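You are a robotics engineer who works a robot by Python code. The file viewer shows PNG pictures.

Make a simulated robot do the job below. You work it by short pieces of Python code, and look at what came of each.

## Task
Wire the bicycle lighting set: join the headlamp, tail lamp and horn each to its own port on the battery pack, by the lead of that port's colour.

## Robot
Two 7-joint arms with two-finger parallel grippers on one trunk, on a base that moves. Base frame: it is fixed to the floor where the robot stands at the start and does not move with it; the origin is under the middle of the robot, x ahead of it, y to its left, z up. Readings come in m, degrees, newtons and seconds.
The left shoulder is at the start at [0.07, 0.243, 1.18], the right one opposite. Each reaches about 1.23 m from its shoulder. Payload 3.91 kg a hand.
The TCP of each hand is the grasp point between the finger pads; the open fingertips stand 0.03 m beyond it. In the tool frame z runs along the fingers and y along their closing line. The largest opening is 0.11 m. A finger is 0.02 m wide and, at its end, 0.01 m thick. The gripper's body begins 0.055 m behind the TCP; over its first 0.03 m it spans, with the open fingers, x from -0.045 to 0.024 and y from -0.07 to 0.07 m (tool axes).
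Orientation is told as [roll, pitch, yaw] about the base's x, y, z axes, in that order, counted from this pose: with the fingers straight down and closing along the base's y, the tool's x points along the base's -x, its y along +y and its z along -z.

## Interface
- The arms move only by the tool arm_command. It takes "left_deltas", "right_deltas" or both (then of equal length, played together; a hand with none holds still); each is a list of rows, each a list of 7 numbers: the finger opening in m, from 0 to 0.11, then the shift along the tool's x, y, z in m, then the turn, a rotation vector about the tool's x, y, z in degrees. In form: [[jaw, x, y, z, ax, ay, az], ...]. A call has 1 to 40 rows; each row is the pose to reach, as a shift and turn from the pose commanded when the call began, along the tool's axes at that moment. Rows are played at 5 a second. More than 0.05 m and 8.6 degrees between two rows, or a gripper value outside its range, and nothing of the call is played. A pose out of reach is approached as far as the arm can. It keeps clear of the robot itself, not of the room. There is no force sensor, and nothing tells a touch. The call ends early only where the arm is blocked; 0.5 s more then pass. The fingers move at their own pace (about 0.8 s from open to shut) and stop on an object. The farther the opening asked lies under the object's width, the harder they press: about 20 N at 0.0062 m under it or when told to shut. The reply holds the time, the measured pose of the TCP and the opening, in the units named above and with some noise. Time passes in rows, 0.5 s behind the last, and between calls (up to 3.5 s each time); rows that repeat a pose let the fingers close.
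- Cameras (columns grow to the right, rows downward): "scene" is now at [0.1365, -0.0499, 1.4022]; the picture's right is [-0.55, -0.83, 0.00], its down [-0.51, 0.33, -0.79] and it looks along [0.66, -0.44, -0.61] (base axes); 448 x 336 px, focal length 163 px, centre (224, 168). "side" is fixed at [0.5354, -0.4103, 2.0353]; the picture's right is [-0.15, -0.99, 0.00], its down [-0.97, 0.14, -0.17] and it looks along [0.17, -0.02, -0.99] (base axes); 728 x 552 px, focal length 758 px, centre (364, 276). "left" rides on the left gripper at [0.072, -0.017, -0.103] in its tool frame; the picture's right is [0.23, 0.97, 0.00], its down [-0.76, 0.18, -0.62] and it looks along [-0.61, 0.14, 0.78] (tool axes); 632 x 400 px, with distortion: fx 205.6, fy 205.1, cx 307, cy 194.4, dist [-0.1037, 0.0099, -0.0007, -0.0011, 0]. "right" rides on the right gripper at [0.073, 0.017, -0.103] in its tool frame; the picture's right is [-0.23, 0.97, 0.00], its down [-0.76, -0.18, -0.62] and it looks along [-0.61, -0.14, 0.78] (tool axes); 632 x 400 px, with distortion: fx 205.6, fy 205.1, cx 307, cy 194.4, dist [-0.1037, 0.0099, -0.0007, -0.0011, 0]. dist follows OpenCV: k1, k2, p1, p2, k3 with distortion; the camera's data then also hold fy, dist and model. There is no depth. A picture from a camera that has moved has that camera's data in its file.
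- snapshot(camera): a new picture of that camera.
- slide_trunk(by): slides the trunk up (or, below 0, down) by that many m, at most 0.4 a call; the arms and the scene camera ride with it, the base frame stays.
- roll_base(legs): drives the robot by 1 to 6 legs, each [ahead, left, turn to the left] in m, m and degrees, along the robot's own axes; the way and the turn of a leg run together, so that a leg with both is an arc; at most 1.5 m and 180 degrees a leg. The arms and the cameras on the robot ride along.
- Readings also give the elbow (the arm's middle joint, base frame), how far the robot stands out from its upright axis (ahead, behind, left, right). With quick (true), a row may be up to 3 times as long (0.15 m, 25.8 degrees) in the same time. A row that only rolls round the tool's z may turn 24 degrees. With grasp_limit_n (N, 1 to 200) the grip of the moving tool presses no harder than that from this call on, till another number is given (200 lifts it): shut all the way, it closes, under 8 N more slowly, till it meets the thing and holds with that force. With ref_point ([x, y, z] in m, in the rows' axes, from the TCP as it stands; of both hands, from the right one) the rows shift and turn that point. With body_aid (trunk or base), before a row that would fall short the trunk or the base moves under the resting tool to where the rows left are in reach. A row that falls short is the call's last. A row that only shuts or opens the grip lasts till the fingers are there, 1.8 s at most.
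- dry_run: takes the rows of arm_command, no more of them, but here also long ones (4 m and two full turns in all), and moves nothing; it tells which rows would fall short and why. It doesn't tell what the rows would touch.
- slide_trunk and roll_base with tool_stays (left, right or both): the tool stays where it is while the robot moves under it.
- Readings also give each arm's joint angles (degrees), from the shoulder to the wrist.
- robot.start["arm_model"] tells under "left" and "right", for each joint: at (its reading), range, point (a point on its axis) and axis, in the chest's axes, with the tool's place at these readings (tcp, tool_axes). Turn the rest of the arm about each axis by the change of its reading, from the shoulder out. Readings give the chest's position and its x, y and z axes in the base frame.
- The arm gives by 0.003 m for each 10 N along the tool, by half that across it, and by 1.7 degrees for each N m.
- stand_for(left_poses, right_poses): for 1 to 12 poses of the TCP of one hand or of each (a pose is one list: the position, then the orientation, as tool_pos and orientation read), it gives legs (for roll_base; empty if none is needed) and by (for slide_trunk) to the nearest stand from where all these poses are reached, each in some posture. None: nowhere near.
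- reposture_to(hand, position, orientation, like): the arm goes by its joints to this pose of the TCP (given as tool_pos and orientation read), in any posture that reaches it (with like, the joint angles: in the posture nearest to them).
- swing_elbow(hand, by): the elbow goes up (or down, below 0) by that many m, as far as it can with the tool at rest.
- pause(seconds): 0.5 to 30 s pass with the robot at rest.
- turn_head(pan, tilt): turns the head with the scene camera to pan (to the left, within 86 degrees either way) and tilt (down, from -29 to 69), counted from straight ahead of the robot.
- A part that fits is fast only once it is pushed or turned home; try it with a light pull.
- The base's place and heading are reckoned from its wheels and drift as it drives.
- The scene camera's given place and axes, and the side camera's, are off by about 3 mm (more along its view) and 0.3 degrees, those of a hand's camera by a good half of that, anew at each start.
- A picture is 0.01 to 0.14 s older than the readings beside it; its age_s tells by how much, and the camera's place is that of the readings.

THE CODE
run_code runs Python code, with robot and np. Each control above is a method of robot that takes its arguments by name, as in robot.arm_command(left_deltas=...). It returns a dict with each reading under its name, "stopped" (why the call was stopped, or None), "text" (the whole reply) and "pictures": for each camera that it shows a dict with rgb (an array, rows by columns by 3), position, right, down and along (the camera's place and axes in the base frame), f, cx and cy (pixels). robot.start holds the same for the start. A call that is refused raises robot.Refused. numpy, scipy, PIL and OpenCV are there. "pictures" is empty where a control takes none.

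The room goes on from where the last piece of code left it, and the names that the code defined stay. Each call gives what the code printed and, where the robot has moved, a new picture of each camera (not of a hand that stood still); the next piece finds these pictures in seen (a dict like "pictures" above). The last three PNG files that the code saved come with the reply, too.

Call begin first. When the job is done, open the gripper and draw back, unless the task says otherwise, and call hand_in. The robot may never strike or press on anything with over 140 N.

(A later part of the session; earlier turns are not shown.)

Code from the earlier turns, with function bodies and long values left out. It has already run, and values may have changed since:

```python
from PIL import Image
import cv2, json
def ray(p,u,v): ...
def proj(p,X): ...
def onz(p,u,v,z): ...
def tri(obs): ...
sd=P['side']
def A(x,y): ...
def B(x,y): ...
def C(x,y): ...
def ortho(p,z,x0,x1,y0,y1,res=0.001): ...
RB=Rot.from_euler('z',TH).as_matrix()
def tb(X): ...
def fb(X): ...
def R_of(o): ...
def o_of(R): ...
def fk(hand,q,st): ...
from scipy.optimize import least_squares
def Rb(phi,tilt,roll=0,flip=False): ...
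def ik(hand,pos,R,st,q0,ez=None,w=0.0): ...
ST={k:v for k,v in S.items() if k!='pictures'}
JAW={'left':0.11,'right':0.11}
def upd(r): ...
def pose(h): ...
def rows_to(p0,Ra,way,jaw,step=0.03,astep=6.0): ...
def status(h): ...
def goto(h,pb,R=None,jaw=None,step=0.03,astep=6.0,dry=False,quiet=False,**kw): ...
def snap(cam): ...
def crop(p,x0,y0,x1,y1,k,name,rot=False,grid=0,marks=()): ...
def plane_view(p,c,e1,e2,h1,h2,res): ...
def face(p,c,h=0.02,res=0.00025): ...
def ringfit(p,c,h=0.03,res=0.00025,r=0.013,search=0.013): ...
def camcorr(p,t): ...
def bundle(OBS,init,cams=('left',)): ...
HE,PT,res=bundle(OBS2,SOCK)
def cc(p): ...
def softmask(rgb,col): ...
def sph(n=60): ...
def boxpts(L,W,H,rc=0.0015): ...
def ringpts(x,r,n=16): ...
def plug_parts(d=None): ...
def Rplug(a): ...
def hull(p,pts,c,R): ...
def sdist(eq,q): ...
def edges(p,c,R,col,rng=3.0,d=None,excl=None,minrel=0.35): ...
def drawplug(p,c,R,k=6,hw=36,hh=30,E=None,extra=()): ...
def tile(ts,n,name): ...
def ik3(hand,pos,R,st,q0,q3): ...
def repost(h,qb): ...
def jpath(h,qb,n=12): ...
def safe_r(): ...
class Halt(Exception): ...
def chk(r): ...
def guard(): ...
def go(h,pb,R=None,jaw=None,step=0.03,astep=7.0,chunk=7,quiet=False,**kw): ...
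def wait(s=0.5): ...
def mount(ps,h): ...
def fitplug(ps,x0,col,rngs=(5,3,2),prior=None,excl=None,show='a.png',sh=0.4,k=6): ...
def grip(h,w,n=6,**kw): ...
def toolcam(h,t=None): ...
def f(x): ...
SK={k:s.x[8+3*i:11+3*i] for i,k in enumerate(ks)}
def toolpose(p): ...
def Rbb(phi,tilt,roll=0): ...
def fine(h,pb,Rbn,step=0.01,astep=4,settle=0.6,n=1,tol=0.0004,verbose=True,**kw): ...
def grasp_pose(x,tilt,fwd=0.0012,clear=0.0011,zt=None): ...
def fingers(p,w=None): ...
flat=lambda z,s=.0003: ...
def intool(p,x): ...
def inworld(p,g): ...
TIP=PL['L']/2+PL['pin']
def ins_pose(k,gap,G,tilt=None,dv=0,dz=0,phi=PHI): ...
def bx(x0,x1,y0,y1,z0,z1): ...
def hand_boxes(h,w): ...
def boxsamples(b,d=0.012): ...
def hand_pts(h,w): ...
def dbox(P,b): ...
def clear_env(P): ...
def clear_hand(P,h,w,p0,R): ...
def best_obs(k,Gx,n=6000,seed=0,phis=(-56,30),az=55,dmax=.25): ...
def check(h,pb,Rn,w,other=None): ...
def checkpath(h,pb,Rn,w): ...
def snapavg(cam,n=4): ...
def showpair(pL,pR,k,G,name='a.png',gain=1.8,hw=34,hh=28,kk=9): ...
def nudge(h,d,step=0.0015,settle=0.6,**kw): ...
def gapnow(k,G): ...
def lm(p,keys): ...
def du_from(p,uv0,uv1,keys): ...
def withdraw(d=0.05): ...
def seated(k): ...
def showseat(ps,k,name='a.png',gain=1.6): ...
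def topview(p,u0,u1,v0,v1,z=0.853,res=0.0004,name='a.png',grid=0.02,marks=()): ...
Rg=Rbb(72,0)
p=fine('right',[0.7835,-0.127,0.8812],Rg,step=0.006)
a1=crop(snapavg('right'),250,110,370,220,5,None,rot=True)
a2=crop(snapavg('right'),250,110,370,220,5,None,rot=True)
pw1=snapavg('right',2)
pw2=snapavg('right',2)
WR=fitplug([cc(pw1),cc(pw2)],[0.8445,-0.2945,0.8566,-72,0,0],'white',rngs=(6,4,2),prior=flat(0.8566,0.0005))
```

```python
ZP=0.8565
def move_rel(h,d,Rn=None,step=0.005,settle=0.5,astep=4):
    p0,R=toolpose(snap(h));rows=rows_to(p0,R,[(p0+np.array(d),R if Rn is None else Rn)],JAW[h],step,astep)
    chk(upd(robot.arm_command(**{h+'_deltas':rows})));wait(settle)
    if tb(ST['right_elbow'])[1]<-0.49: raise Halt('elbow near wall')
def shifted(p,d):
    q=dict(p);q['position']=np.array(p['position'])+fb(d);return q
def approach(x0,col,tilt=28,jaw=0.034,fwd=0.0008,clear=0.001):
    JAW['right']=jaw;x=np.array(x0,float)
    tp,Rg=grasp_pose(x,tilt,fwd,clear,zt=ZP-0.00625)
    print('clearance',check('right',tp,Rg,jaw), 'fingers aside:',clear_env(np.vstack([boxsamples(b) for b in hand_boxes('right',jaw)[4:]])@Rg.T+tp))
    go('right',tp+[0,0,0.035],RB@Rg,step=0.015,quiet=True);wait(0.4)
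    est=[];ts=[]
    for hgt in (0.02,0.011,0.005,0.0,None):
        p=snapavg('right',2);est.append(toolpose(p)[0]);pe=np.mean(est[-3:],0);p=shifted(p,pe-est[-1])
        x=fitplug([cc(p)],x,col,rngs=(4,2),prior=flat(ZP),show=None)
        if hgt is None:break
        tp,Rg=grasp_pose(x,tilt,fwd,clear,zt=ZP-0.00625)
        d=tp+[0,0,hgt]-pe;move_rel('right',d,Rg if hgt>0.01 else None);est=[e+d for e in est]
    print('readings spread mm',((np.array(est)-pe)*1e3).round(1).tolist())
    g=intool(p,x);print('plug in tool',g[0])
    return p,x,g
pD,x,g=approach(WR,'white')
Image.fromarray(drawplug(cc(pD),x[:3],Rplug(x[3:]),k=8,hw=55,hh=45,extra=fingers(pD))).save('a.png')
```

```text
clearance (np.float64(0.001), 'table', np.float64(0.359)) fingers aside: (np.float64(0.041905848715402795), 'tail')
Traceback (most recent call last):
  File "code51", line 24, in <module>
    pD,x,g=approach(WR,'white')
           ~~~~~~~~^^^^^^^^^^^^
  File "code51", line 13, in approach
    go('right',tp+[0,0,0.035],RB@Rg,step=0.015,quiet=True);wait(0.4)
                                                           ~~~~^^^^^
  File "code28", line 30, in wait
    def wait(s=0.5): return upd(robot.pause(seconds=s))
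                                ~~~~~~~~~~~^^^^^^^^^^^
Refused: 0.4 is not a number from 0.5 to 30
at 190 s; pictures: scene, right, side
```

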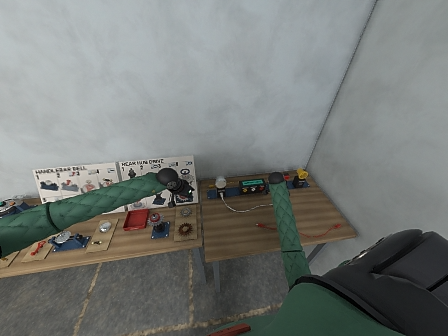

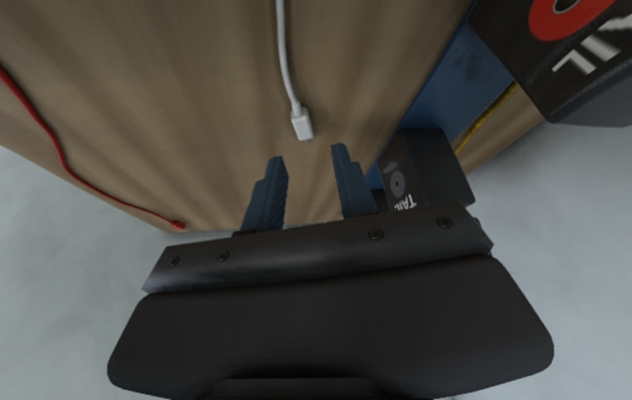

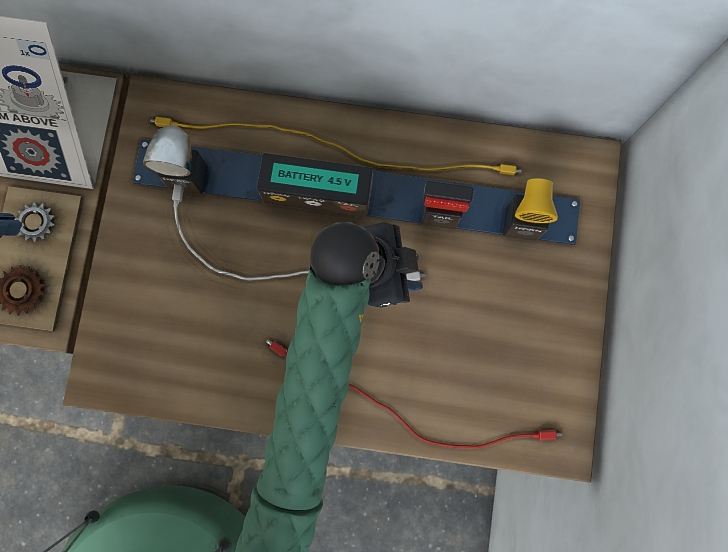

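```python
def wait(s=0.5): return upd(robot.pause(seconds=max(0.5,s)))
pD,x,g=approach(WR,'white')
Image.fromarray(drawplug(cc(pD),x[:3],Rplug(x[3:]),k=8,hw=55,hh=45,extra=fingers(pD))).save('a.png')
```

```text
clearance (np.float64(0.001), 'table', np.float64(0.359)) fingers aside: (np.float64(0.041905848715402795), 'tail')
plug [  0.8421  -0.2916   0.8565 -74.344    0.347    0.1614] grow 0.20 shifts [-0.  0.] rms 0.26 [55]
plug [  0.8429  -0.2933   0.8565 -74.3483  -0.0004   0.3888] grow 0.37 shifts [-0. -0.] rms 0.15 [54]
plug [  0.8425  -0.2924   0.8565 -74.4516   0.0614   0.6587] grow 0.35 shifts [-0. -0.] rms 0.25 [56]
plug [  0.8417  -0.2916   0.8565 -74.4408   0.0551   0.1792] grow 0.46 shifts [-0. -0.] rms 0.19 [57]
plug [  0.8421  -0.2915   0.8565 -74.1779  -0.269    0.8452] grow 0.37 shifts [-0. -0.] rms 0.29 [57]
readings spread mm [[0.7, -1.8, 0.2], [-0.5, -0.9, 0.6], [-0.5, 1.1, -0.2], [0.5, -0.2, -0.1], [0.0, -0.9, 0.2]]
plug in tool [0.0004 0.0003 0.029 ]
at 196 s; pictures: scene, right, side, a.png
```

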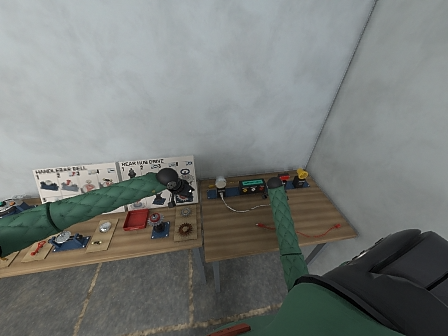

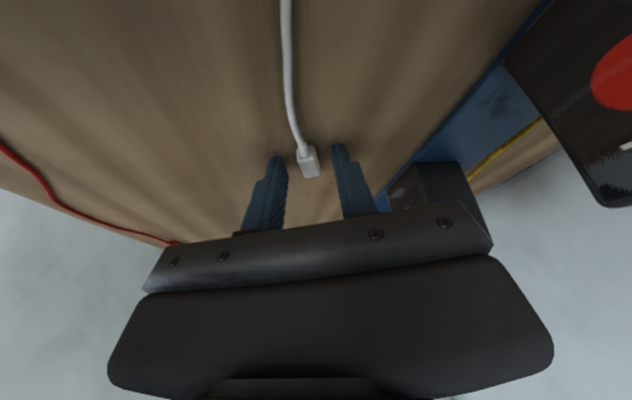

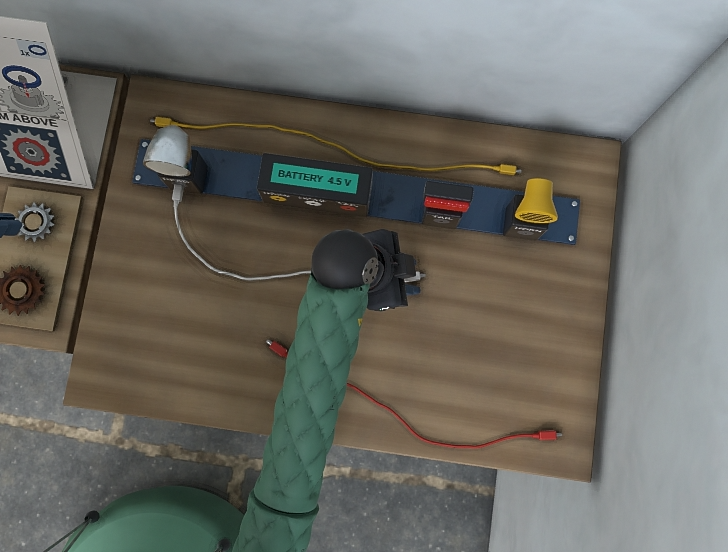

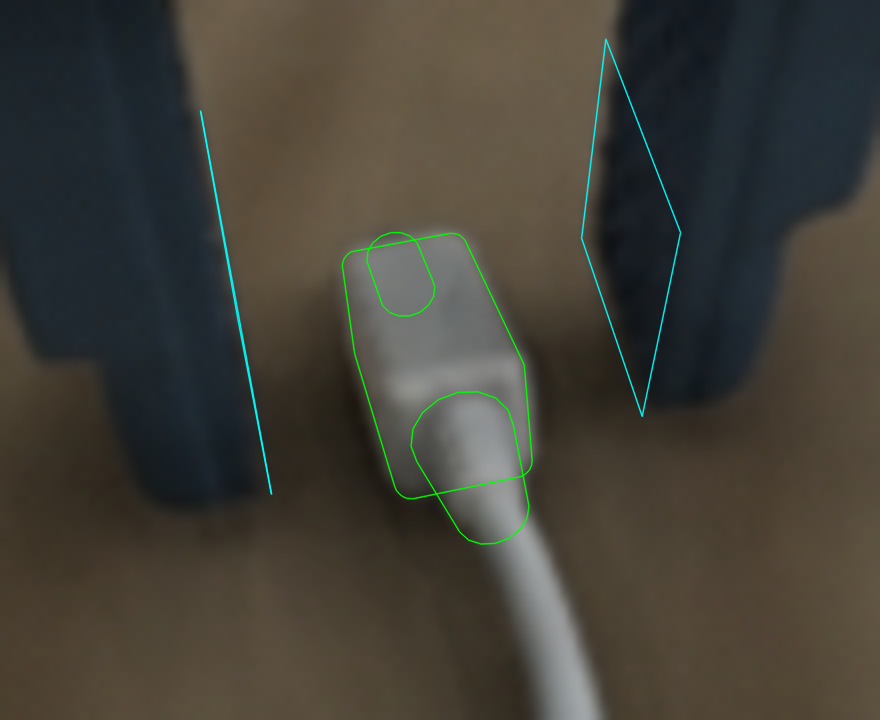

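```python
def take(g,tilt=28):
    grip('right',0.016,4);grip('right',0.0,6)
    pE=snapavg('right',2)
    G=(np.array([g[0][0],0.0,g[0][2]]),Rbb(0,tilt).T)
    move_rel('right',[0,0,0.045],step=0.009)
    pF=snapavg('right',2)
    ts=[]
    for p in (pE,pF):
        xf=inworld(p,G);ts.append(drawplug(cc(p),xf[:3],Rplug(xf[3:]),k=8,hw=35,hh=40))
    tile(ts,2,'b.png');print('jaw',ST['right_gripper_width'])
    return G
G=take(g)
go('right',[0.835,-0.20,0.93],Rb(-38,28),step=0.012,astep=5)
tp,Ri=ins_pose('wp',0.03,G)
go('right',tp+[0,0,0.002],RB@Ri,step=0.012,astep=5)
for o in best_obs('wp',G,30000,az=60)[:8]:print(o[1:])
```

```text
right jaw 0.0159
right jaw 0.0121
jaw 0.0121
right bench [ 0.8352 -0.1978  0.9288] rpy_b [  0.1 -27.9 -37.7] jaw 0.0121 q [-3.6, 15.3, 16.8, 111.8, -2.0, -90.4, 40.1] elbow [ 0.28 -0.18  0.95]
right bench [ 0.8612 -0.1252  0.9278] rpy_b [ -0.1 -28.   -0.6] jaw 0.0121 q [-4.5, 23.2, 9.1, 111.4, 16.7, -81.4, 16.3] elbow [ 0.3  -0.25  0.98]
(0.193, array([ 0.9685, -0.0804,  1.    ]), array([-41.,  42., -25.]), array([79., 41.]), array([294.,  39.]), (np.float64(0.023509338615427533), 'lamp'), np.float64(0.03))
(0.202, array([ 0.983 , -0.0014,  0.9913]), array([-36.,  33.,  20.]), array([68., 39.]), array([91., 75.]), (np.float64(0.023899292969817527), 'lamp'), np.float64(0.03))
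(0.208, array([ 0.9723, -0.0536,  0.9987]), array([-41.,  40., -13.]), array([76., 39.]), array([248.,  49.]), (np.float64(0.022688137176278683), 'lamp'), np.float64(0.036))
(0.211, array([ 0.9638, -0.0665,  1.0128]), array([-35.,  42., -31.]), array([77., 41.]), array([307.,  38.]), (np.float64(0.026104978207046554), 'lamp'), np.float64(0.041))
(0.221, array([ 0.9839, -0.0214,  1.0032]), array([-51.,  42.,   9.]), array([77., 35.]), array([169.,  61.]), (np.float64(0.023069817379016134), 'lamp'), np.float64(0.052))
(0.217, array([ 0.962 , -0.0635,  1.0128]), array([-56.,  42.,  -8.]), array([78., 41.]), array([265.,  54.]), (np.float64(0.022895837718798873), 'lamp'), np.float64(0.034))
(0.216, array([ 0.9763, -0.0408,  1.0083]), array([-52.,  36.,  10.]), array([74., 42.]), array([190.,  64.]), (np.float64(0.03820894510285924), 'lamp'), np.float64(0.034))
(0.218, array([0.9845, 0.001 , 0.9988]), array([-41.,  30.,  19.]), array([71., 40.]), array([106.,  86.]), (np.float64(0.027810907367384084), 'lamp'), np.float64(0.042))
at 205 s; pictures: scene, right, side, b.png
```

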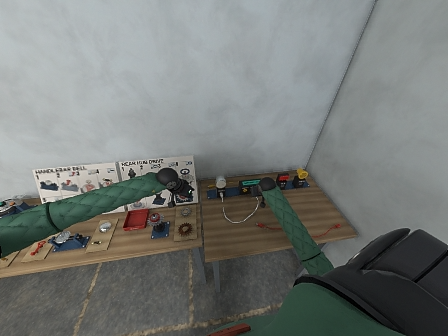

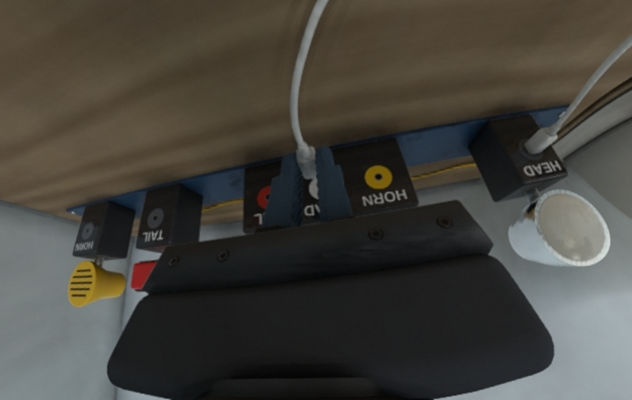

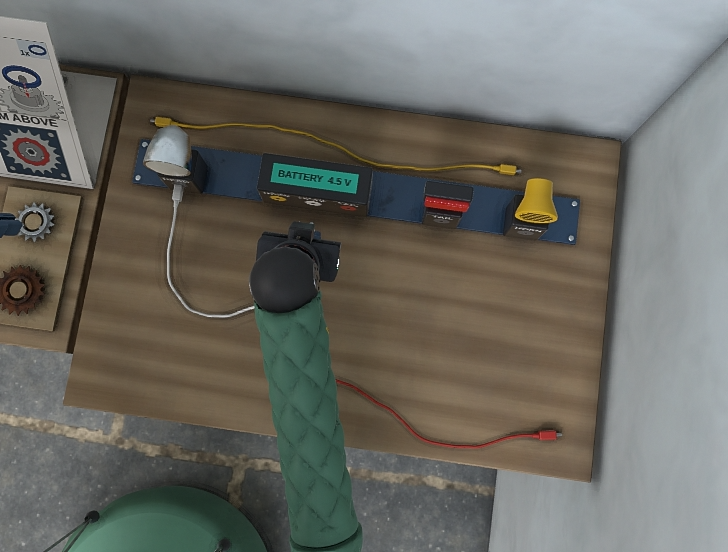

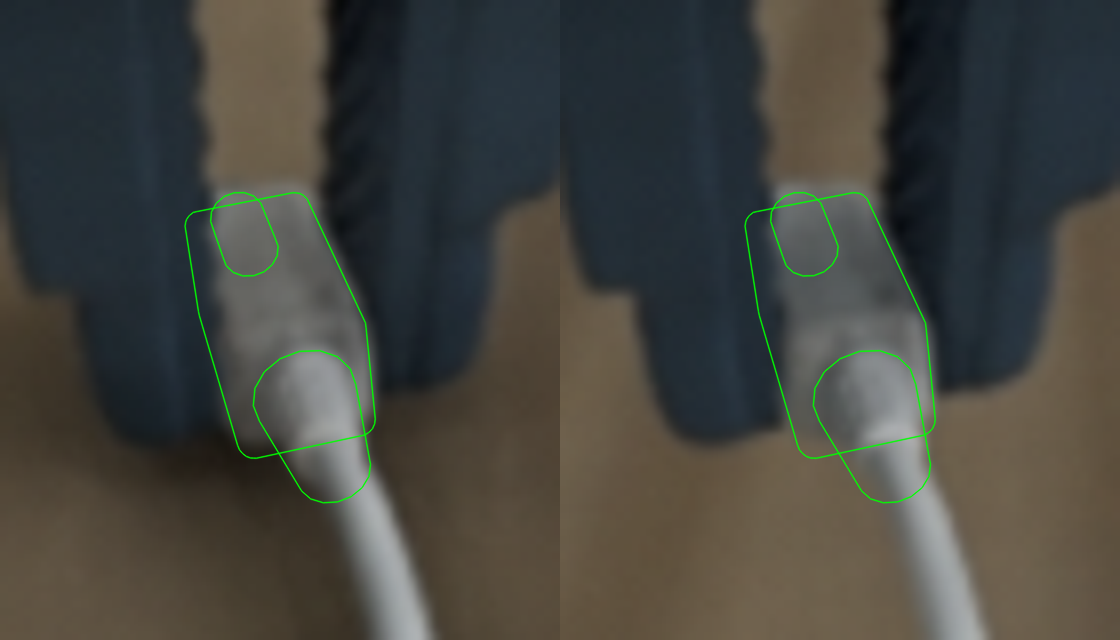

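```python
def truecam(p,keys,verbose=True):
    q=cc(p);ob=[]
    for k in keys:
        X,uv,rr,e=ringfit(q,SK[k],search=0.004)
        if abs(rr-0.0125)<0.0007 and e<0.00025: ob.append((k,uv))
    def f(t):
        qq=camcorr(shifted(q,t[:3]),np.r_[0,0,0,t[3:]])
        return np.r_[np.concatenate([proj(qq,fb(SK[k]))-uv for k,uv in ob])/0.25,t[:3]/0.0008,t[3:]/np.radians(0.08)]
    s=least_squares(f,np.zeros(6),x_scale=.001)
    if verbose:print('  landmarks',[o[0] for o in ob],'shift mm',(s.x[:3]*1e3).round(1),'rot',np.degrees(s.x[3:]).round(2),'res',(s.fun[:-6]*.25).round(1))
    out=camcorr(shifted(p,s.x[:3]),np.r_[0,0,0,s.x[3:]]);return out
def adjG(G,dx_px,dy_px):
    "move the in-hand plug estimate by a shift seen in the upright (rotated) picture, px"
    tc=toolcam('right',HE['right']);uv=proj(tc,G[0]);o,d=ray(tc,*(uv-[dx_px,dy_px]));return (o+d*np.linalg.norm(G[0]-o),G[1])
def tiperr(p,k,G):
    xr=inworld(p,G);return xr[:3]+Rplug(xr[3:])[:,0]*TIP-SK[k],xr[3:]
def align(k,G,keys,gaps=(0.015,0.008,0.004)):
    for gp in gaps:
        p=truecam(snapavg('right',3),keys);e,a=tiperr(p,k,G);print(' tip err',(e*1e3).round(1),a.round(1))
        move_rel('right',-e-[gp,0,0],step=0.004)
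    p=truecam(snapavg('right',4),keys);e,a=tiperr(p,k,G);print(' tip err',(e*1e3).round(1),a.round(1))
    return p,e
G=adjG(G,0.3,-1.0);print(G[0])
keys=['yp','tail','horn']
pR,e=align('wp',G,keys,(0.016,0.008))
showpair(None,pR,'wp',G,gain=1.3,kk=10)
```

```text
[-0.0002 -0.0004  0.0286]
  landmarks ['yp', 'tail', 'horn'] shift mm [-0.6 -0.3  0.1] rot [ 0.   -0.02 -0.03] res [ 0.  -0.1 -0.1  0.   0.1  0. ]
 tip err [-32.1  -2.8   4.2] [-0.5 -0.  -0.2]
  landmarks ['yp', 'tail', 'horn'] shift mm [ 0.6 -0.3  0.7] rot [-0.03  0.01 -0.02] res [-0.   0.  -0.  -0.   0.1  0.1]
 tip err [-15.8   0.2   1.2] [-0.6  0.1 -0.2]
  landmarks ['yp', 'tail', 'horn'] shift mm [ 0.5 -1.3  0.4] rot [-0.03 -0.04 -0.03] res [-0.1  0.   0.   0.   0.   0.1]
 tip err [-7.8  0.2 -1.1] [-0.6 -0.  -0.2]
model tip - socket (mm) [-7.8  0.2 -1.1] angles [-0.6 -0.  -0.2]
at 209 s; pictures: scene, right, side, a.png
```

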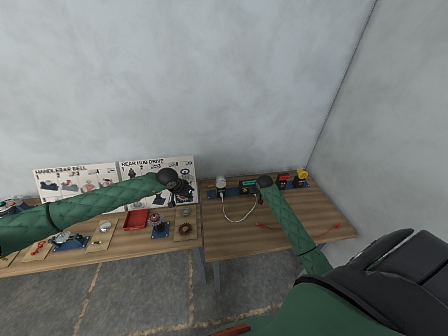

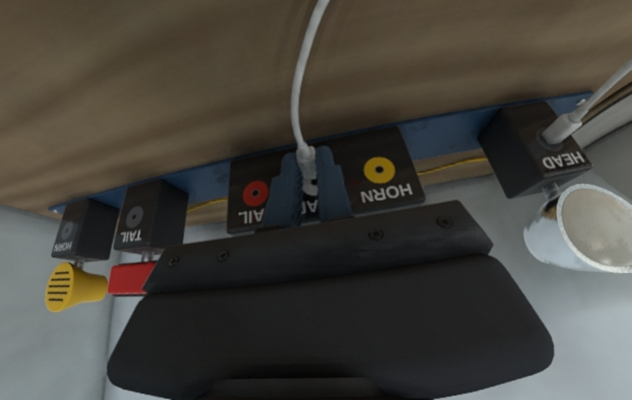

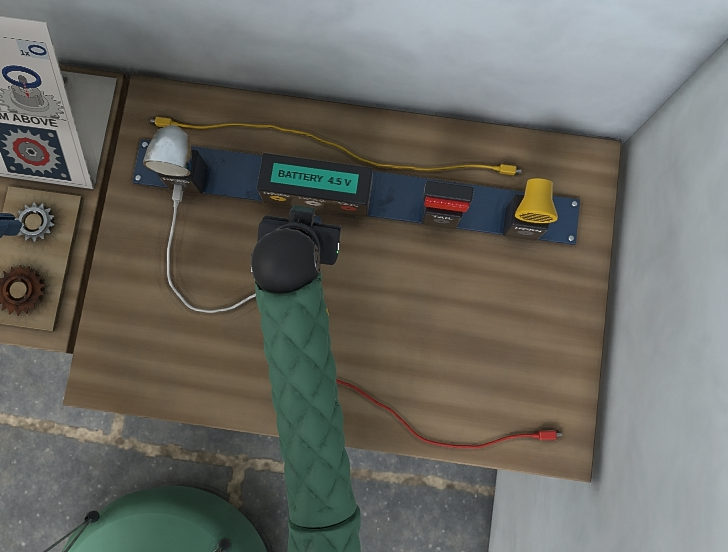

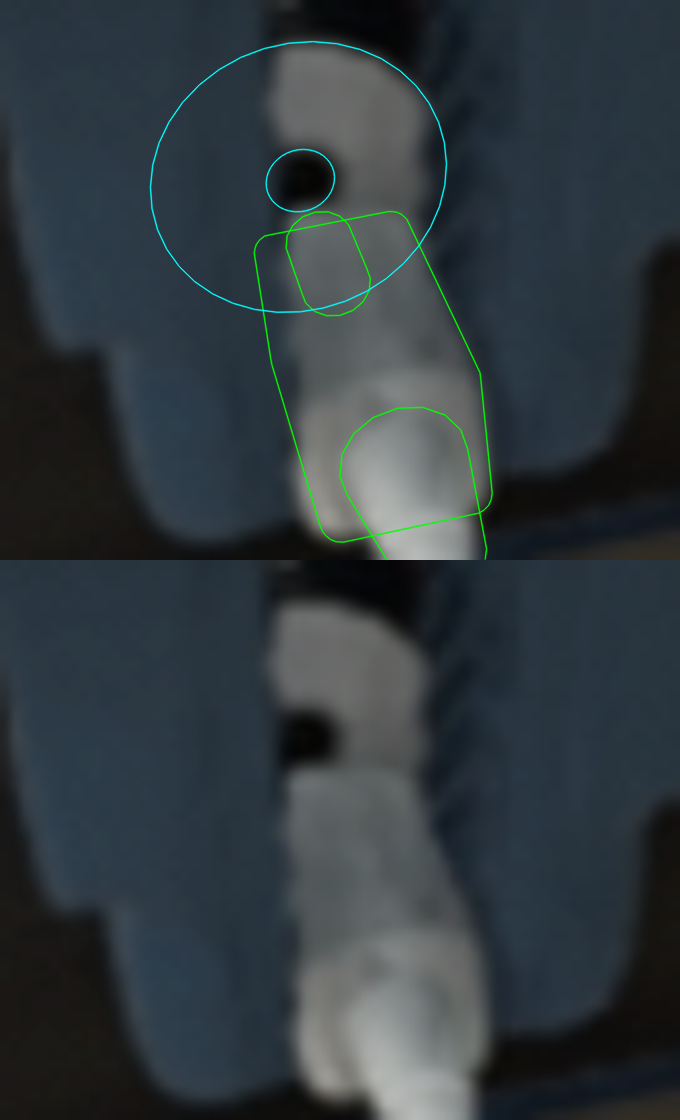

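```python
G=(np.array([G[0][0],-0.0001,G[0][2]]),G[1])
def stepin(k,G,keys,du,gain=0.0,e=None,step=0.0015):
    d=np.array([du,0,0.]) if e is None else np.array([du,-gain*e[1],-gain*e[2]])
    move_rel('right',d,step=step)
    p=truecam(snapavg('right',3),keys,False);e,a=tiperr(p,k,G);print('asked',(d*1e3).round(1),'-> tip',(e*1e3).round(1),a.round(1),'jaw',ST['right_gripper_width'])
    return p,e
keys=['yp','rp','tail']
pR,e=stepin('wp',G,keys,0.003,0.6,e)
pR,e=stepin('wp',G,keys,0.003,0.6,e)
if np.abs(e[1:]).max()>0.0009: pR,e=stepin('wp',G,keys,0.0,0.6,e)
pR,e=stepin('wp',G,keys,0.005,0.5,e)
showpair(None,pR,'wp',G,gain=1.3,kk=8)
```

```text
asked [ 3.  -0.1  0.7] -> tip [-3.8  0.3  0.1] [-0.6 -0.1 -0.2] jaw 0.0121
asked [ 3.  -0.2 -0. ] -> tip [-1.7 -0.   0.6] [-0.7  0.  -0.2] jaw 0.0121
asked [ 5.   0.  -0.3] -> tip [ 2.8 -0.1 -0. ] [-0.4  0.2 -0.1] jaw 0.0121
model tip - socket (mm) [ 2.8 -0.1 -0. ] angles [-0.4  0.2 -0.1]
at 213 s; pictures: scene, right, side, a.png
```

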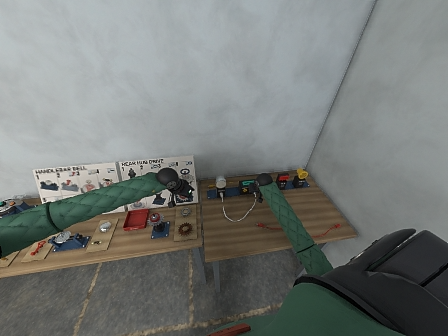

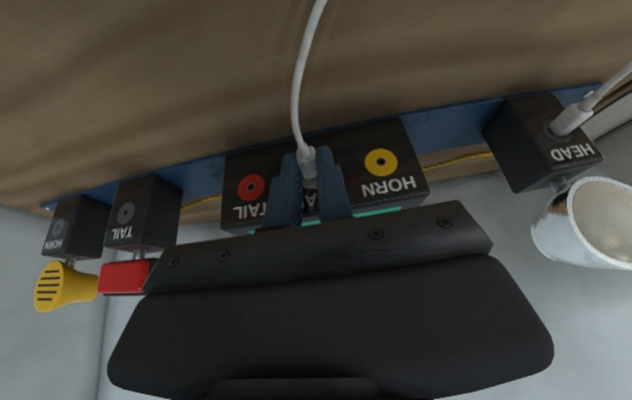

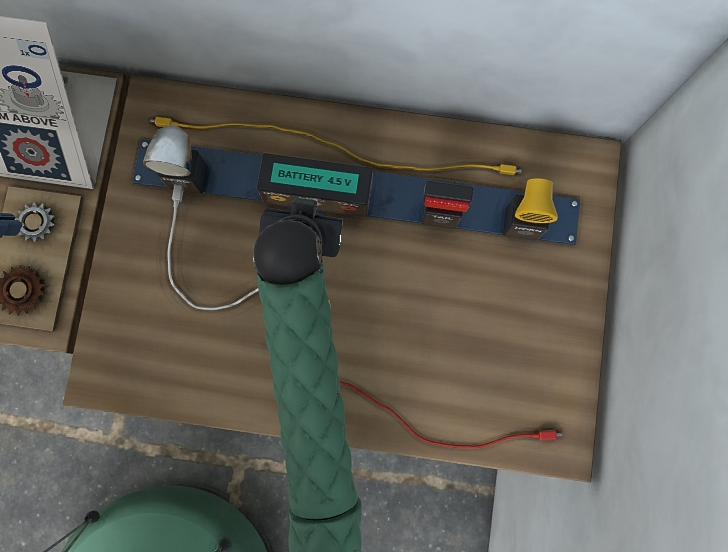

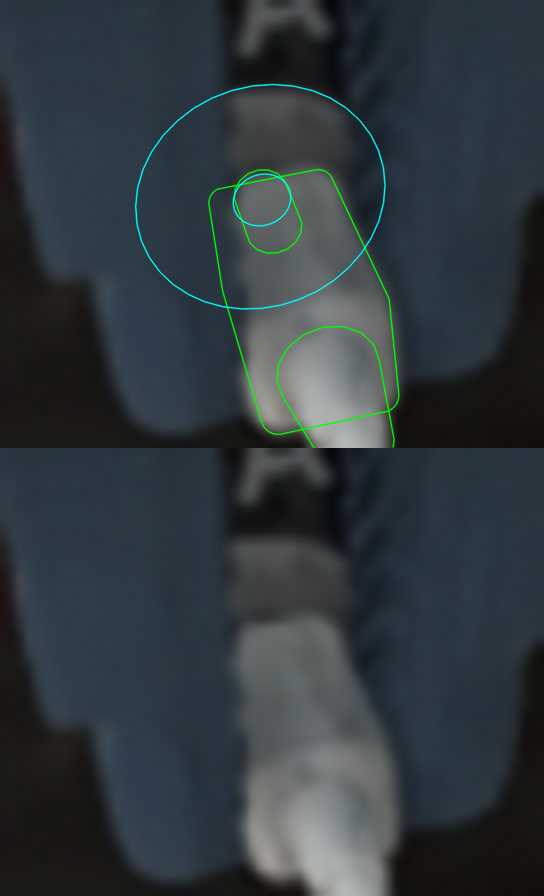

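```python
for du in (0.004,0.004,0.0025,-0.004,-0.003,0.005,-0.002):
    pR,e=stepin('wp',G,keys,du)
showpair(None,pR,'wp',G,gain=1.3,kk=8)
```

```text
asked [4. 0. 0.] -> tip [ 6.5 -0.2 -0. ] [-0.6  0.2 -0.2] jaw 0.0121
asked [4. 0. 0.] -> tip [ 8.4 -0.2 -0. ] [-0.5  0.3 -0.2] jaw 0.0121
asked [2.5 0.  0. ] -> tip [ 9.1 -0.2 -0.3] [-0.7  0.7 -0.3] jaw 0.0122
asked [-4.  0.  0.] -> tip [ 9.1 -0.2 -0.3] [-0.6  0.1 -0.3] jaw 0.0121
asked [-3.  0.  0.] -> tip [ 9.1 -0.2 -0.2] [-0.7 -0.4 -0.3] jaw 0.0121
asked [5. 0. 0.] -> tip [ 9.1 -0.1 -0.2] [-0.6  0.4 -0.3] jaw 0.0121
asked [-2.  0.  0.] -> tip [ 9.2 -0.2 -0.2] [-0.6  0.2 -0.2] jaw 0.0121
model tip - socket (mm) [ 9.2 -0.2 -0.2] angles [-0.6  0.2 -0.2]
at 222 s; pictures: scene, right, side, a.png
```

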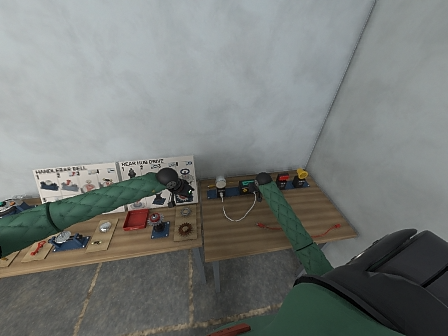

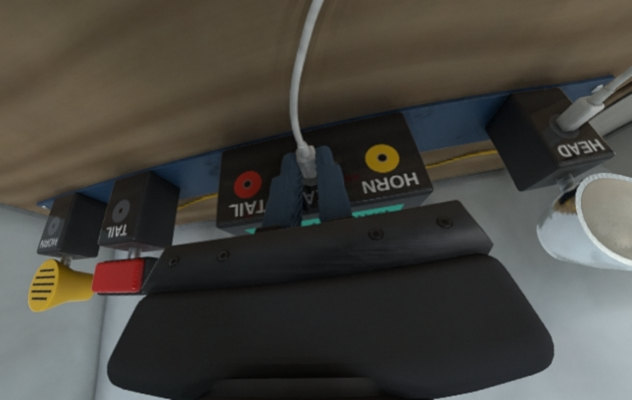

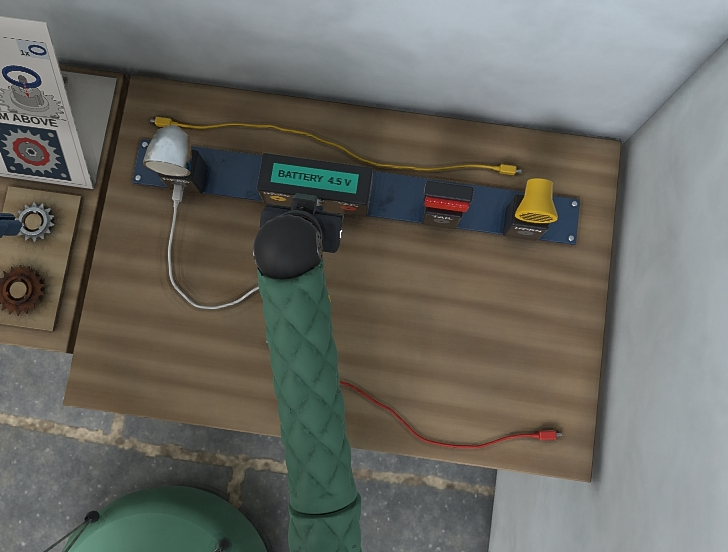

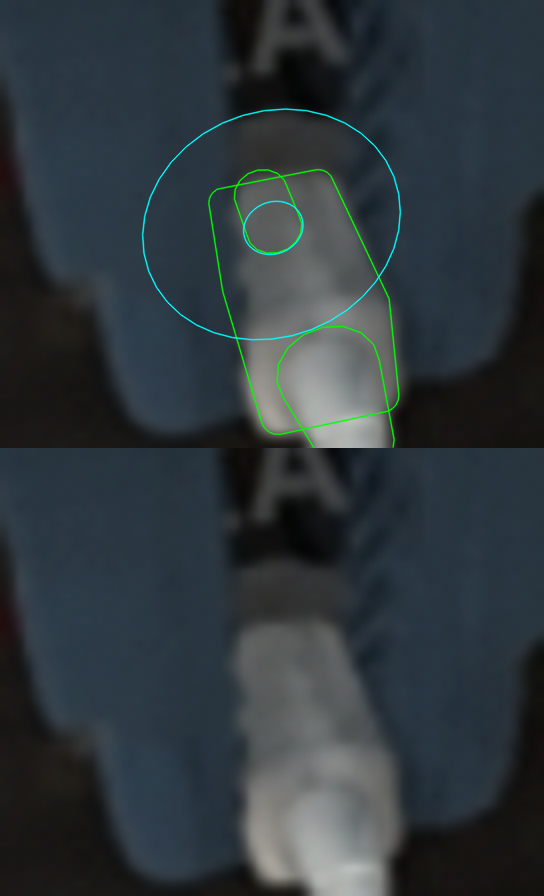

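```python
grip('right',0.03,5);withdraw(0.05)
pS=truecam(snapavg('right'),['yp','rp','tail']);showseat([pS],'wp',gain=1.3)
go('right',[0.78,-0.13,0.98],Rb(20,22))
xs=tb(onz(sd,277,348,0.858));print(xs)
go('right',[xs[0]-0.01,xs[1]-0.035,0.945],Rb(62,24),jaw=0.034)
wait(0.5);pr1=snapavg('right',2)
RL=fitplug([cc(pr1)],[xs[0]+0.002,xs[1]-0.003,ZP,62,0,0],'red',rngs=(7,4,2),prior=flat(ZP),show='b.png')
```

```text
right jaw 0.0298
  landmarks ['yp', 'rp', 'tail'] shift mm [-0.2 -0.5  0.4] rot [-0.01 -0.04 -0.  ] res [-0.   0.   0.   0.  -0.1 -0. ]
right bench [ 0.7797 -0.1294  0.9802] rpy_b [ -0.1 -22.1  20.1] jaw 0.0298 q [-11.9, 30.6, 11.7, 121.7, 33.1, -88.5, 3.0] elbow [ 0.26 -0.33  1.01]
[ 0.7005 -0.0962  0.858 ]
right bench [ 0.689  -0.1318  0.9479] rpy_b [  0.2 -24.1  62. ] jaw 0.034 q [-25.5, 39.8, 12.6, 123.2, 55.0, -77.5, -34.4] elbow [ 0.2  -0.42  1.09]
plug [ 0.6999 -0.0994  0.8565 62.8255  0.054   0.3437] grow -0.11 shifts [-0.  0.] rms 0.22 [47]
at 229 s; pictures: scene, right, side, a.png, b.png
```

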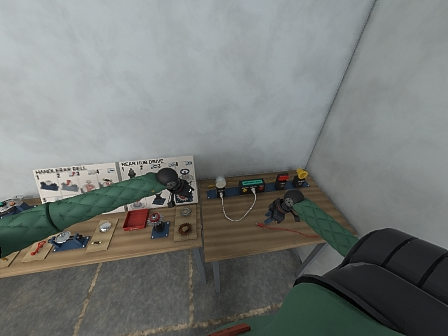

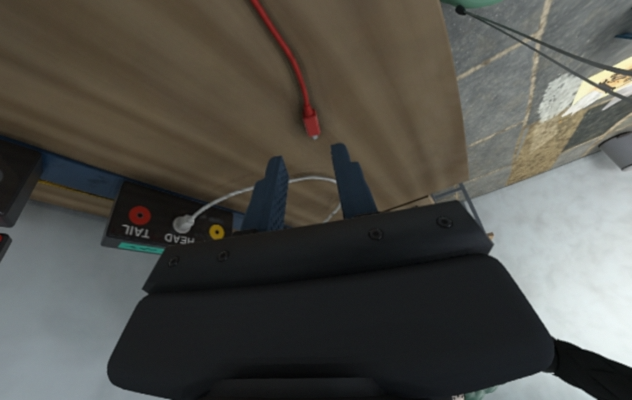

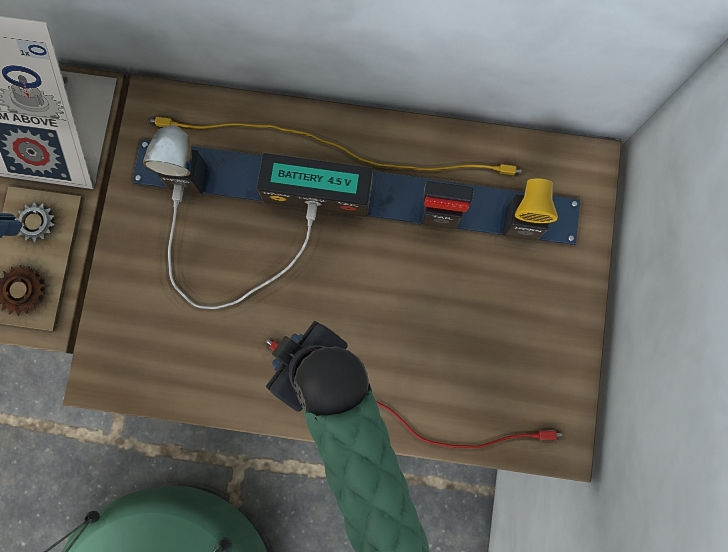

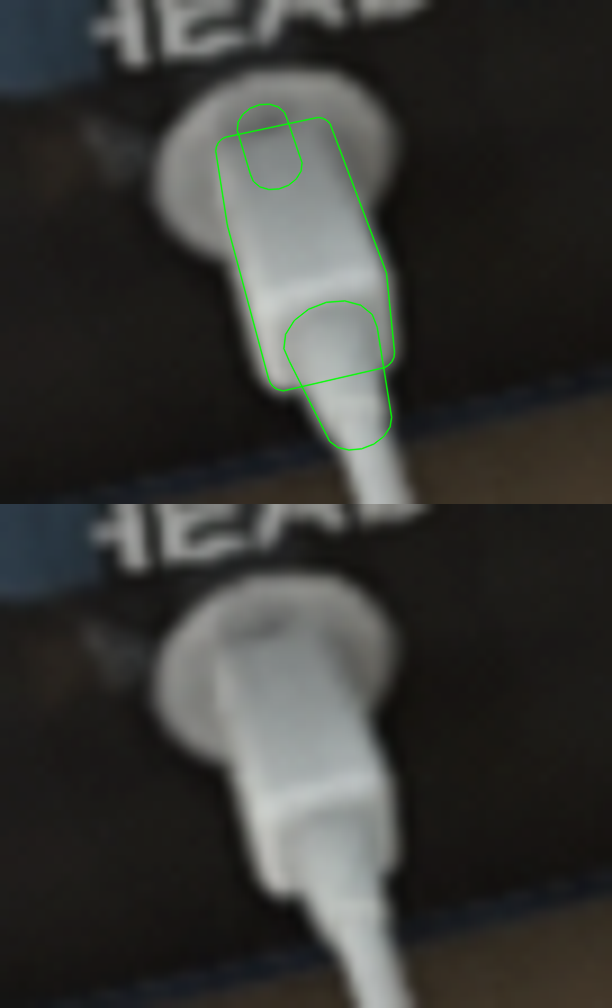

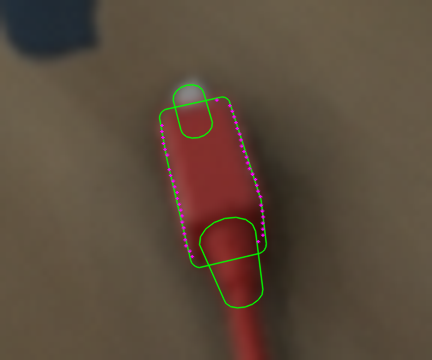

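```python
chk(upd(robot.swing_elbow(hand='right',by=-0.06)));status('right')
pD,x,g=approach(RL,'red')
Image.fromarray(drawplug(cc(pD),x[:3],Rplug(x[3:]),k=6,hw=55,hh=45,extra=fingers(pD))).save('a.png')
if np.linalg.norm(g[0]-[0,0,0.0295])<0.002: G=take(g)
```

```text
right bench [ 0.6889 -0.1317  0.9475] rpy_b [  0.4 -24.2  61.9] jaw 0.034 q [-22.5, 30.3, 17.1, 123.1, 51.3, -85.8, -40.8] elbow [ 0.18 -0.35  1.04]
clearance (np.float64(0.001), 'table', np.float64(0.369)) fingers aside: (np.float64(0.06577822255248722), 'table')
plug [ 0.7008 -0.1011  0.8565 62.8137 -0.0295 -0.0199] grow -0.11 shifts [-0.  0.] rms 0.15 [57]
plug [ 0.7007 -0.1009  0.8565 61.9944 -0.2299 -0.1946] grow -0.08 shifts [-0. -0.] rms 0.29 [57]
plug [ 0.7007 -0.1008  0.8565 62.6512  0.1265 -0.3067] grow -0.06 shifts [0. 0.] rms 0.31 [56]
plug [ 0.7005 -0.0995  0.8565 62.2693 -0.3254 -0.3277] grow -0.09 shifts [-0. -0.] rms 0.23 [56]
plug [ 0.7009 -0.0993  0.8565 63.1113 -0.2313 -0.2855] grow -0.10 shifts [-0. -0.] rms 0.26 [55]
readings spread mm [[2.5, -2.0, -1.7], [1.8, -0.1, -1.0], [0.7, -0.3, -0.2], [0.5, -1.0, 0.1], [-1.2, 1.3, 0.1]]
plug in tool [ 0.0001 -0.0012  0.0297]
right jaw 0.016
right jaw 0.0119
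jaw 0.0119
at 242 s; pictures: scene, right, side, a.png, b.png
```

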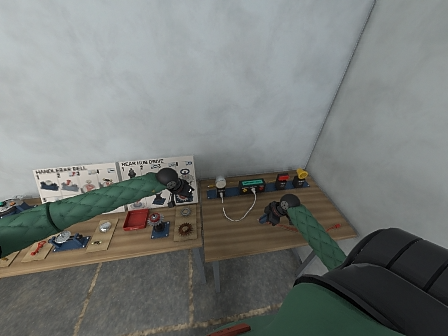

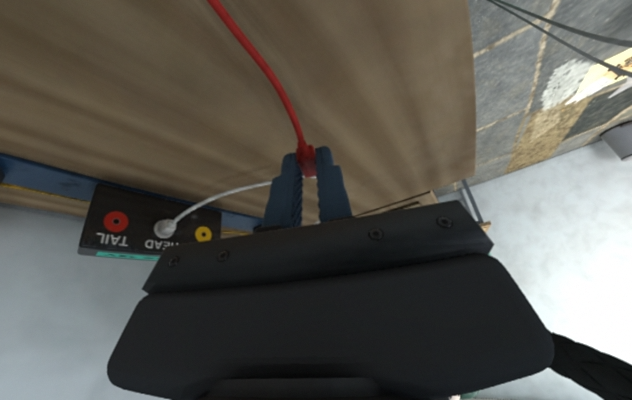

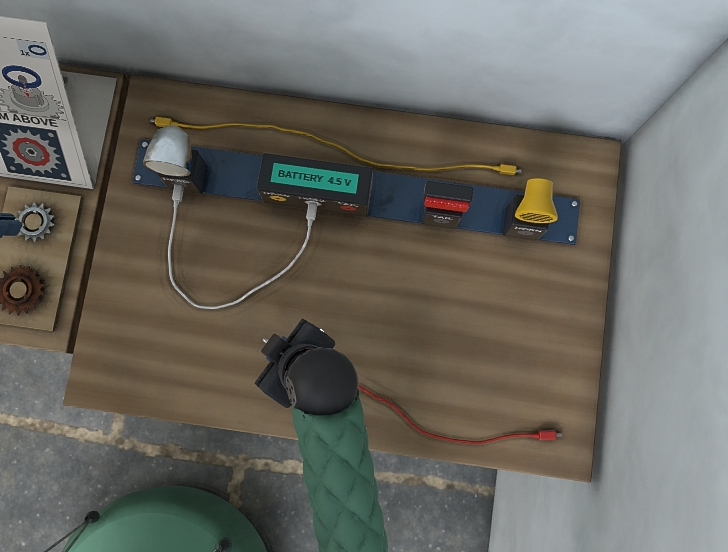

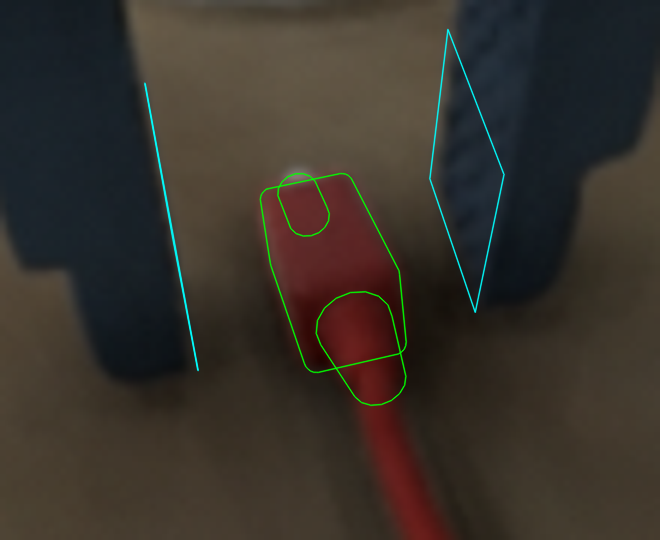

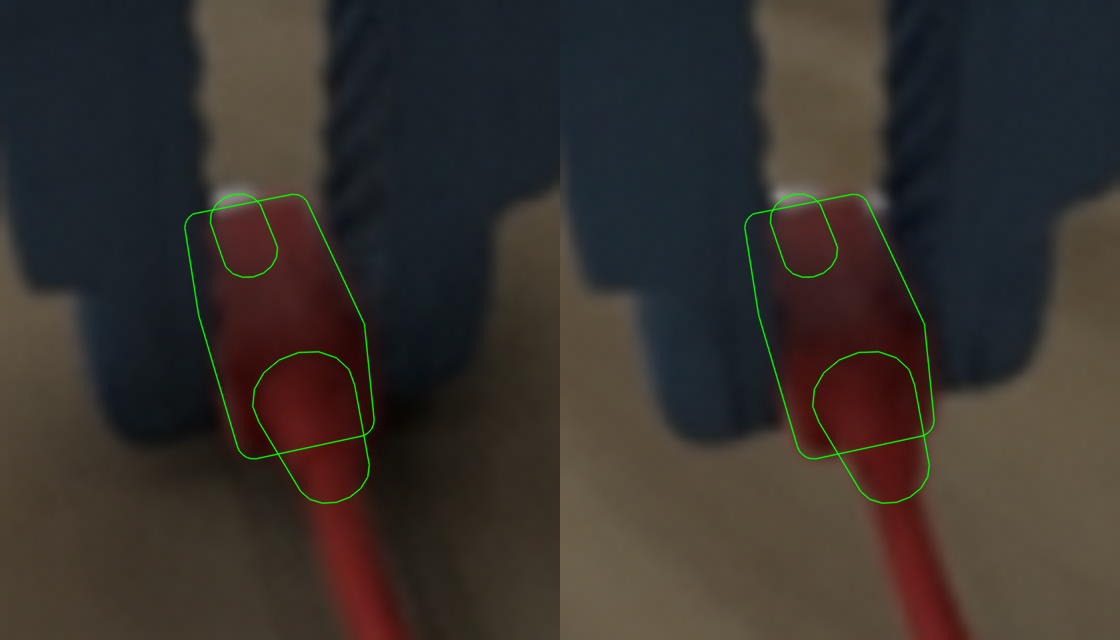

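```python
G=adjG(G,0.0,-0.4)
go('right',[0.78,-0.16,0.935],Rb(38,28),step=0.012,astep=5)
tp,Ri=ins_pose('rp',0.03,G)
go('right',tp+[0,0,0.001],RB@Ri,step=0.012,astep=5)
wait(0.5)
keys=['yp','tail','horn']
pR,e=align('rp',G,keys,(0.016,0.008))
showpair(None,pR,'rp',G,gain=1.5,kk=9)
```

```text
right bench [ 0.779  -0.1614  0.9344] rpy_b [ -0.2 -28.   38. ] jaw 0.0119 q [-14.2, 24.5, 19.5, 115.8, 41.2, -81.8, -26.5] elbow [ 0.22 -0.29  0.99]
right bench [ 0.8617 -0.1775  0.9284] rpy_b [  0.4 -27.8  -0.6] jaw 0.0119 q [-3.0, 15.4, 20.4, 109.8, 15.9, -83.2, 2.2] elbow [ 0.28 -0.19  0.95]
  landmarks ['yp', 'tail', 'horn'] shift mm [-0.6  0.2 -0.2] rot [ 0.02  0.01 -0.01] res [ 0.  -0.1 -0.1  0.1  0.  -0. ]
 tip err [-31.   -0.6   2.5] [-0.2  0.2  0.3]
  landmarks ['yp', 'tail', 'horn'] shift mm [ 1.  -0.2  1.2] rot [-0.05  0.    0.02] res [-0.   0.1  0.   0.1 -0.  -0. ]
 tip err [-15.6  -1.1   0.9] [-0.1  0.1  0.3]
  landmarks ['yp', 'tail', 'horn'] shift mm [ 0.3 -1.4  0.3] rot [-0.02 -0.05  0.02] res [-0.1  0.1 -0.1  0.1  0.  -0.1]
 tip err [-7.9  1.7 -0.1] [-0.2  0.1  0.3]
model tip - socket (mm) [-7.9  1.7 -0.1] angles [-0.2  0.1  0.3]
at 250 s; pictures: scene, right, side, a.png
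```

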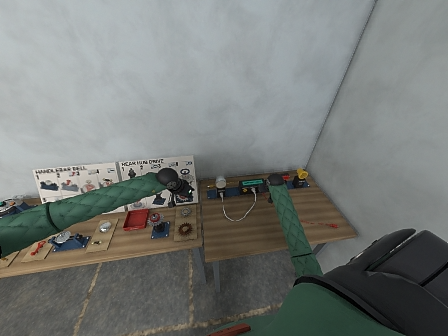

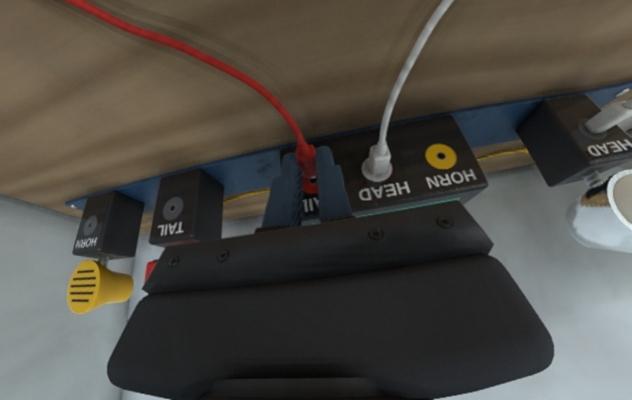

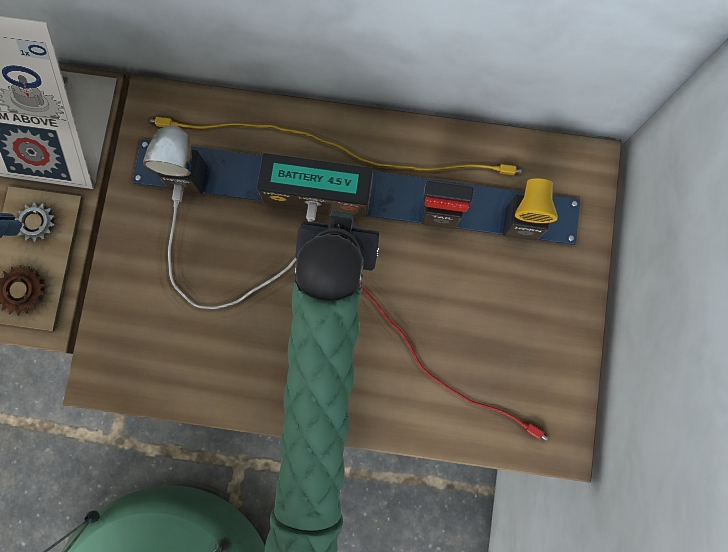

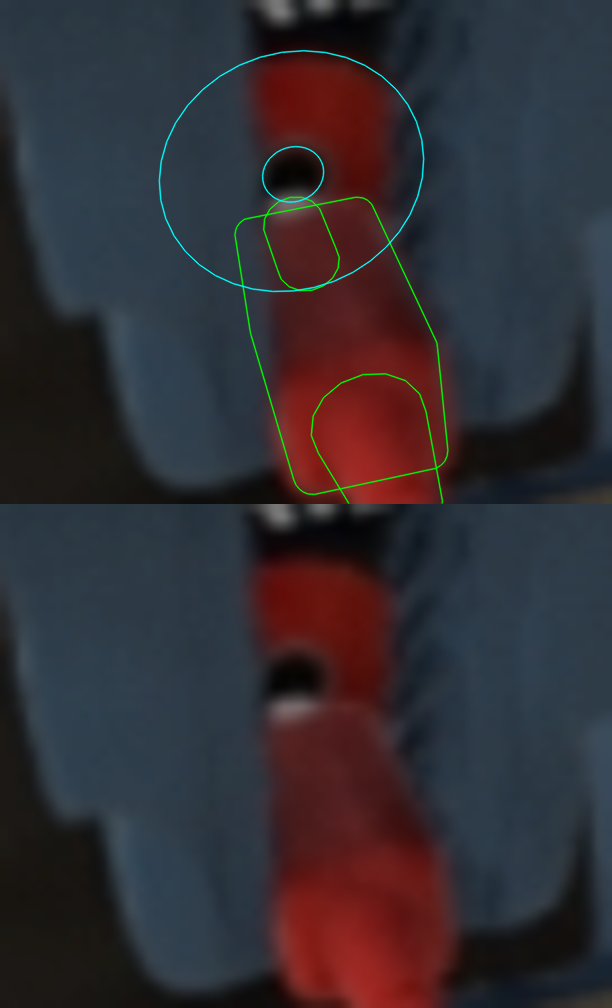

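```python
def insert(k,G,keys,e):
    p,e=stepin(k,G,keys,-0.0045-e[0],0.7,e)
    p,e=stepin(k,G,keys,-0.002-e[0],0.6,e)
    for i in range(3):
        if np.abs(e[1:]).max()<=0.0008:break
        p,e=stepin(k,G,keys,0.0,0.6,e)
    p,e=stepin(k,G,keys,0.003-e[0],0.4,e)
    if e[0]<0.0015: print('NOT ENTERING');return p,e
    p,e=stepin(k,G,keys,0.004)
    if e[0]<0.0045: print('HELD UP');return p,e
    for du in (0.004,0.0025,-0.004,-0.003,0.005,-0.002): p,e=stepin(k,G,keys,du)
    return p,e
pR,e=insert('rp',G,keys,e)
showpair(None,pR,'rp',G,gain=1.5,kk=8)
```

```text
asked [ 3.4 -1.2  0.1] -> tip [-4.2 -0.2 -0.3] [-0.2  0.2  0.3] jaw 0.0119
asked [2.2 0.1 0.2] -> tip [-2.8 -0.9  0.1] [-0.2  0.1  0.2] jaw 0.0119
asked [ 0.   0.5 -0.1] -> tip [-2.4 -0.4  0.2] [-0.2  0.1  0.2] jaw 0.0119
asked [ 5.4  0.1 -0.1] -> tip [2.1 0.8 0.4] [-0.2  0.3  0.3] jaw 0.0119
asked [4. 0. 0.] -> tip [ 4.7 -0.3 -0.4] [-0.4  0.5  0.1] jaw 0.0119
asked [4. 0. 0.] -> tip [ 6.6 -0.2 -0.5] [-0.5  0.8  0. ] jaw 0.0119
asked [2.5 0.  0. ] -> tip [10.  -0.4 -0.5] [-0.4  0.5 -0. ] jaw 0.0119
asked [-4.  0.  0.] -> tip [10.  -0.3 -0.5] [-0.4  0.   0. ] jaw 0.0119
asked [-3.  0.  0.] -> tip [10.  -0.2 -0.5] [-0.4 -0.4  0.1] jaw 0.0119
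asked [5. 0. 0.] -> tip [ 9.9 -0.4 -0.5] [-0.3  0.5  0.1] jaw 0.0119
asked [-2.  0.  0.] -> tip [ 9.9 -0.4 -0.4] [-0.2  0.2  0.2] jaw 0.0119
model tip - socket (mm) [ 9.9 -0.4 -0.4] angles [-0.2  0.2  0.2]
at 264 s; pictures: scene, right, side, a.png
```

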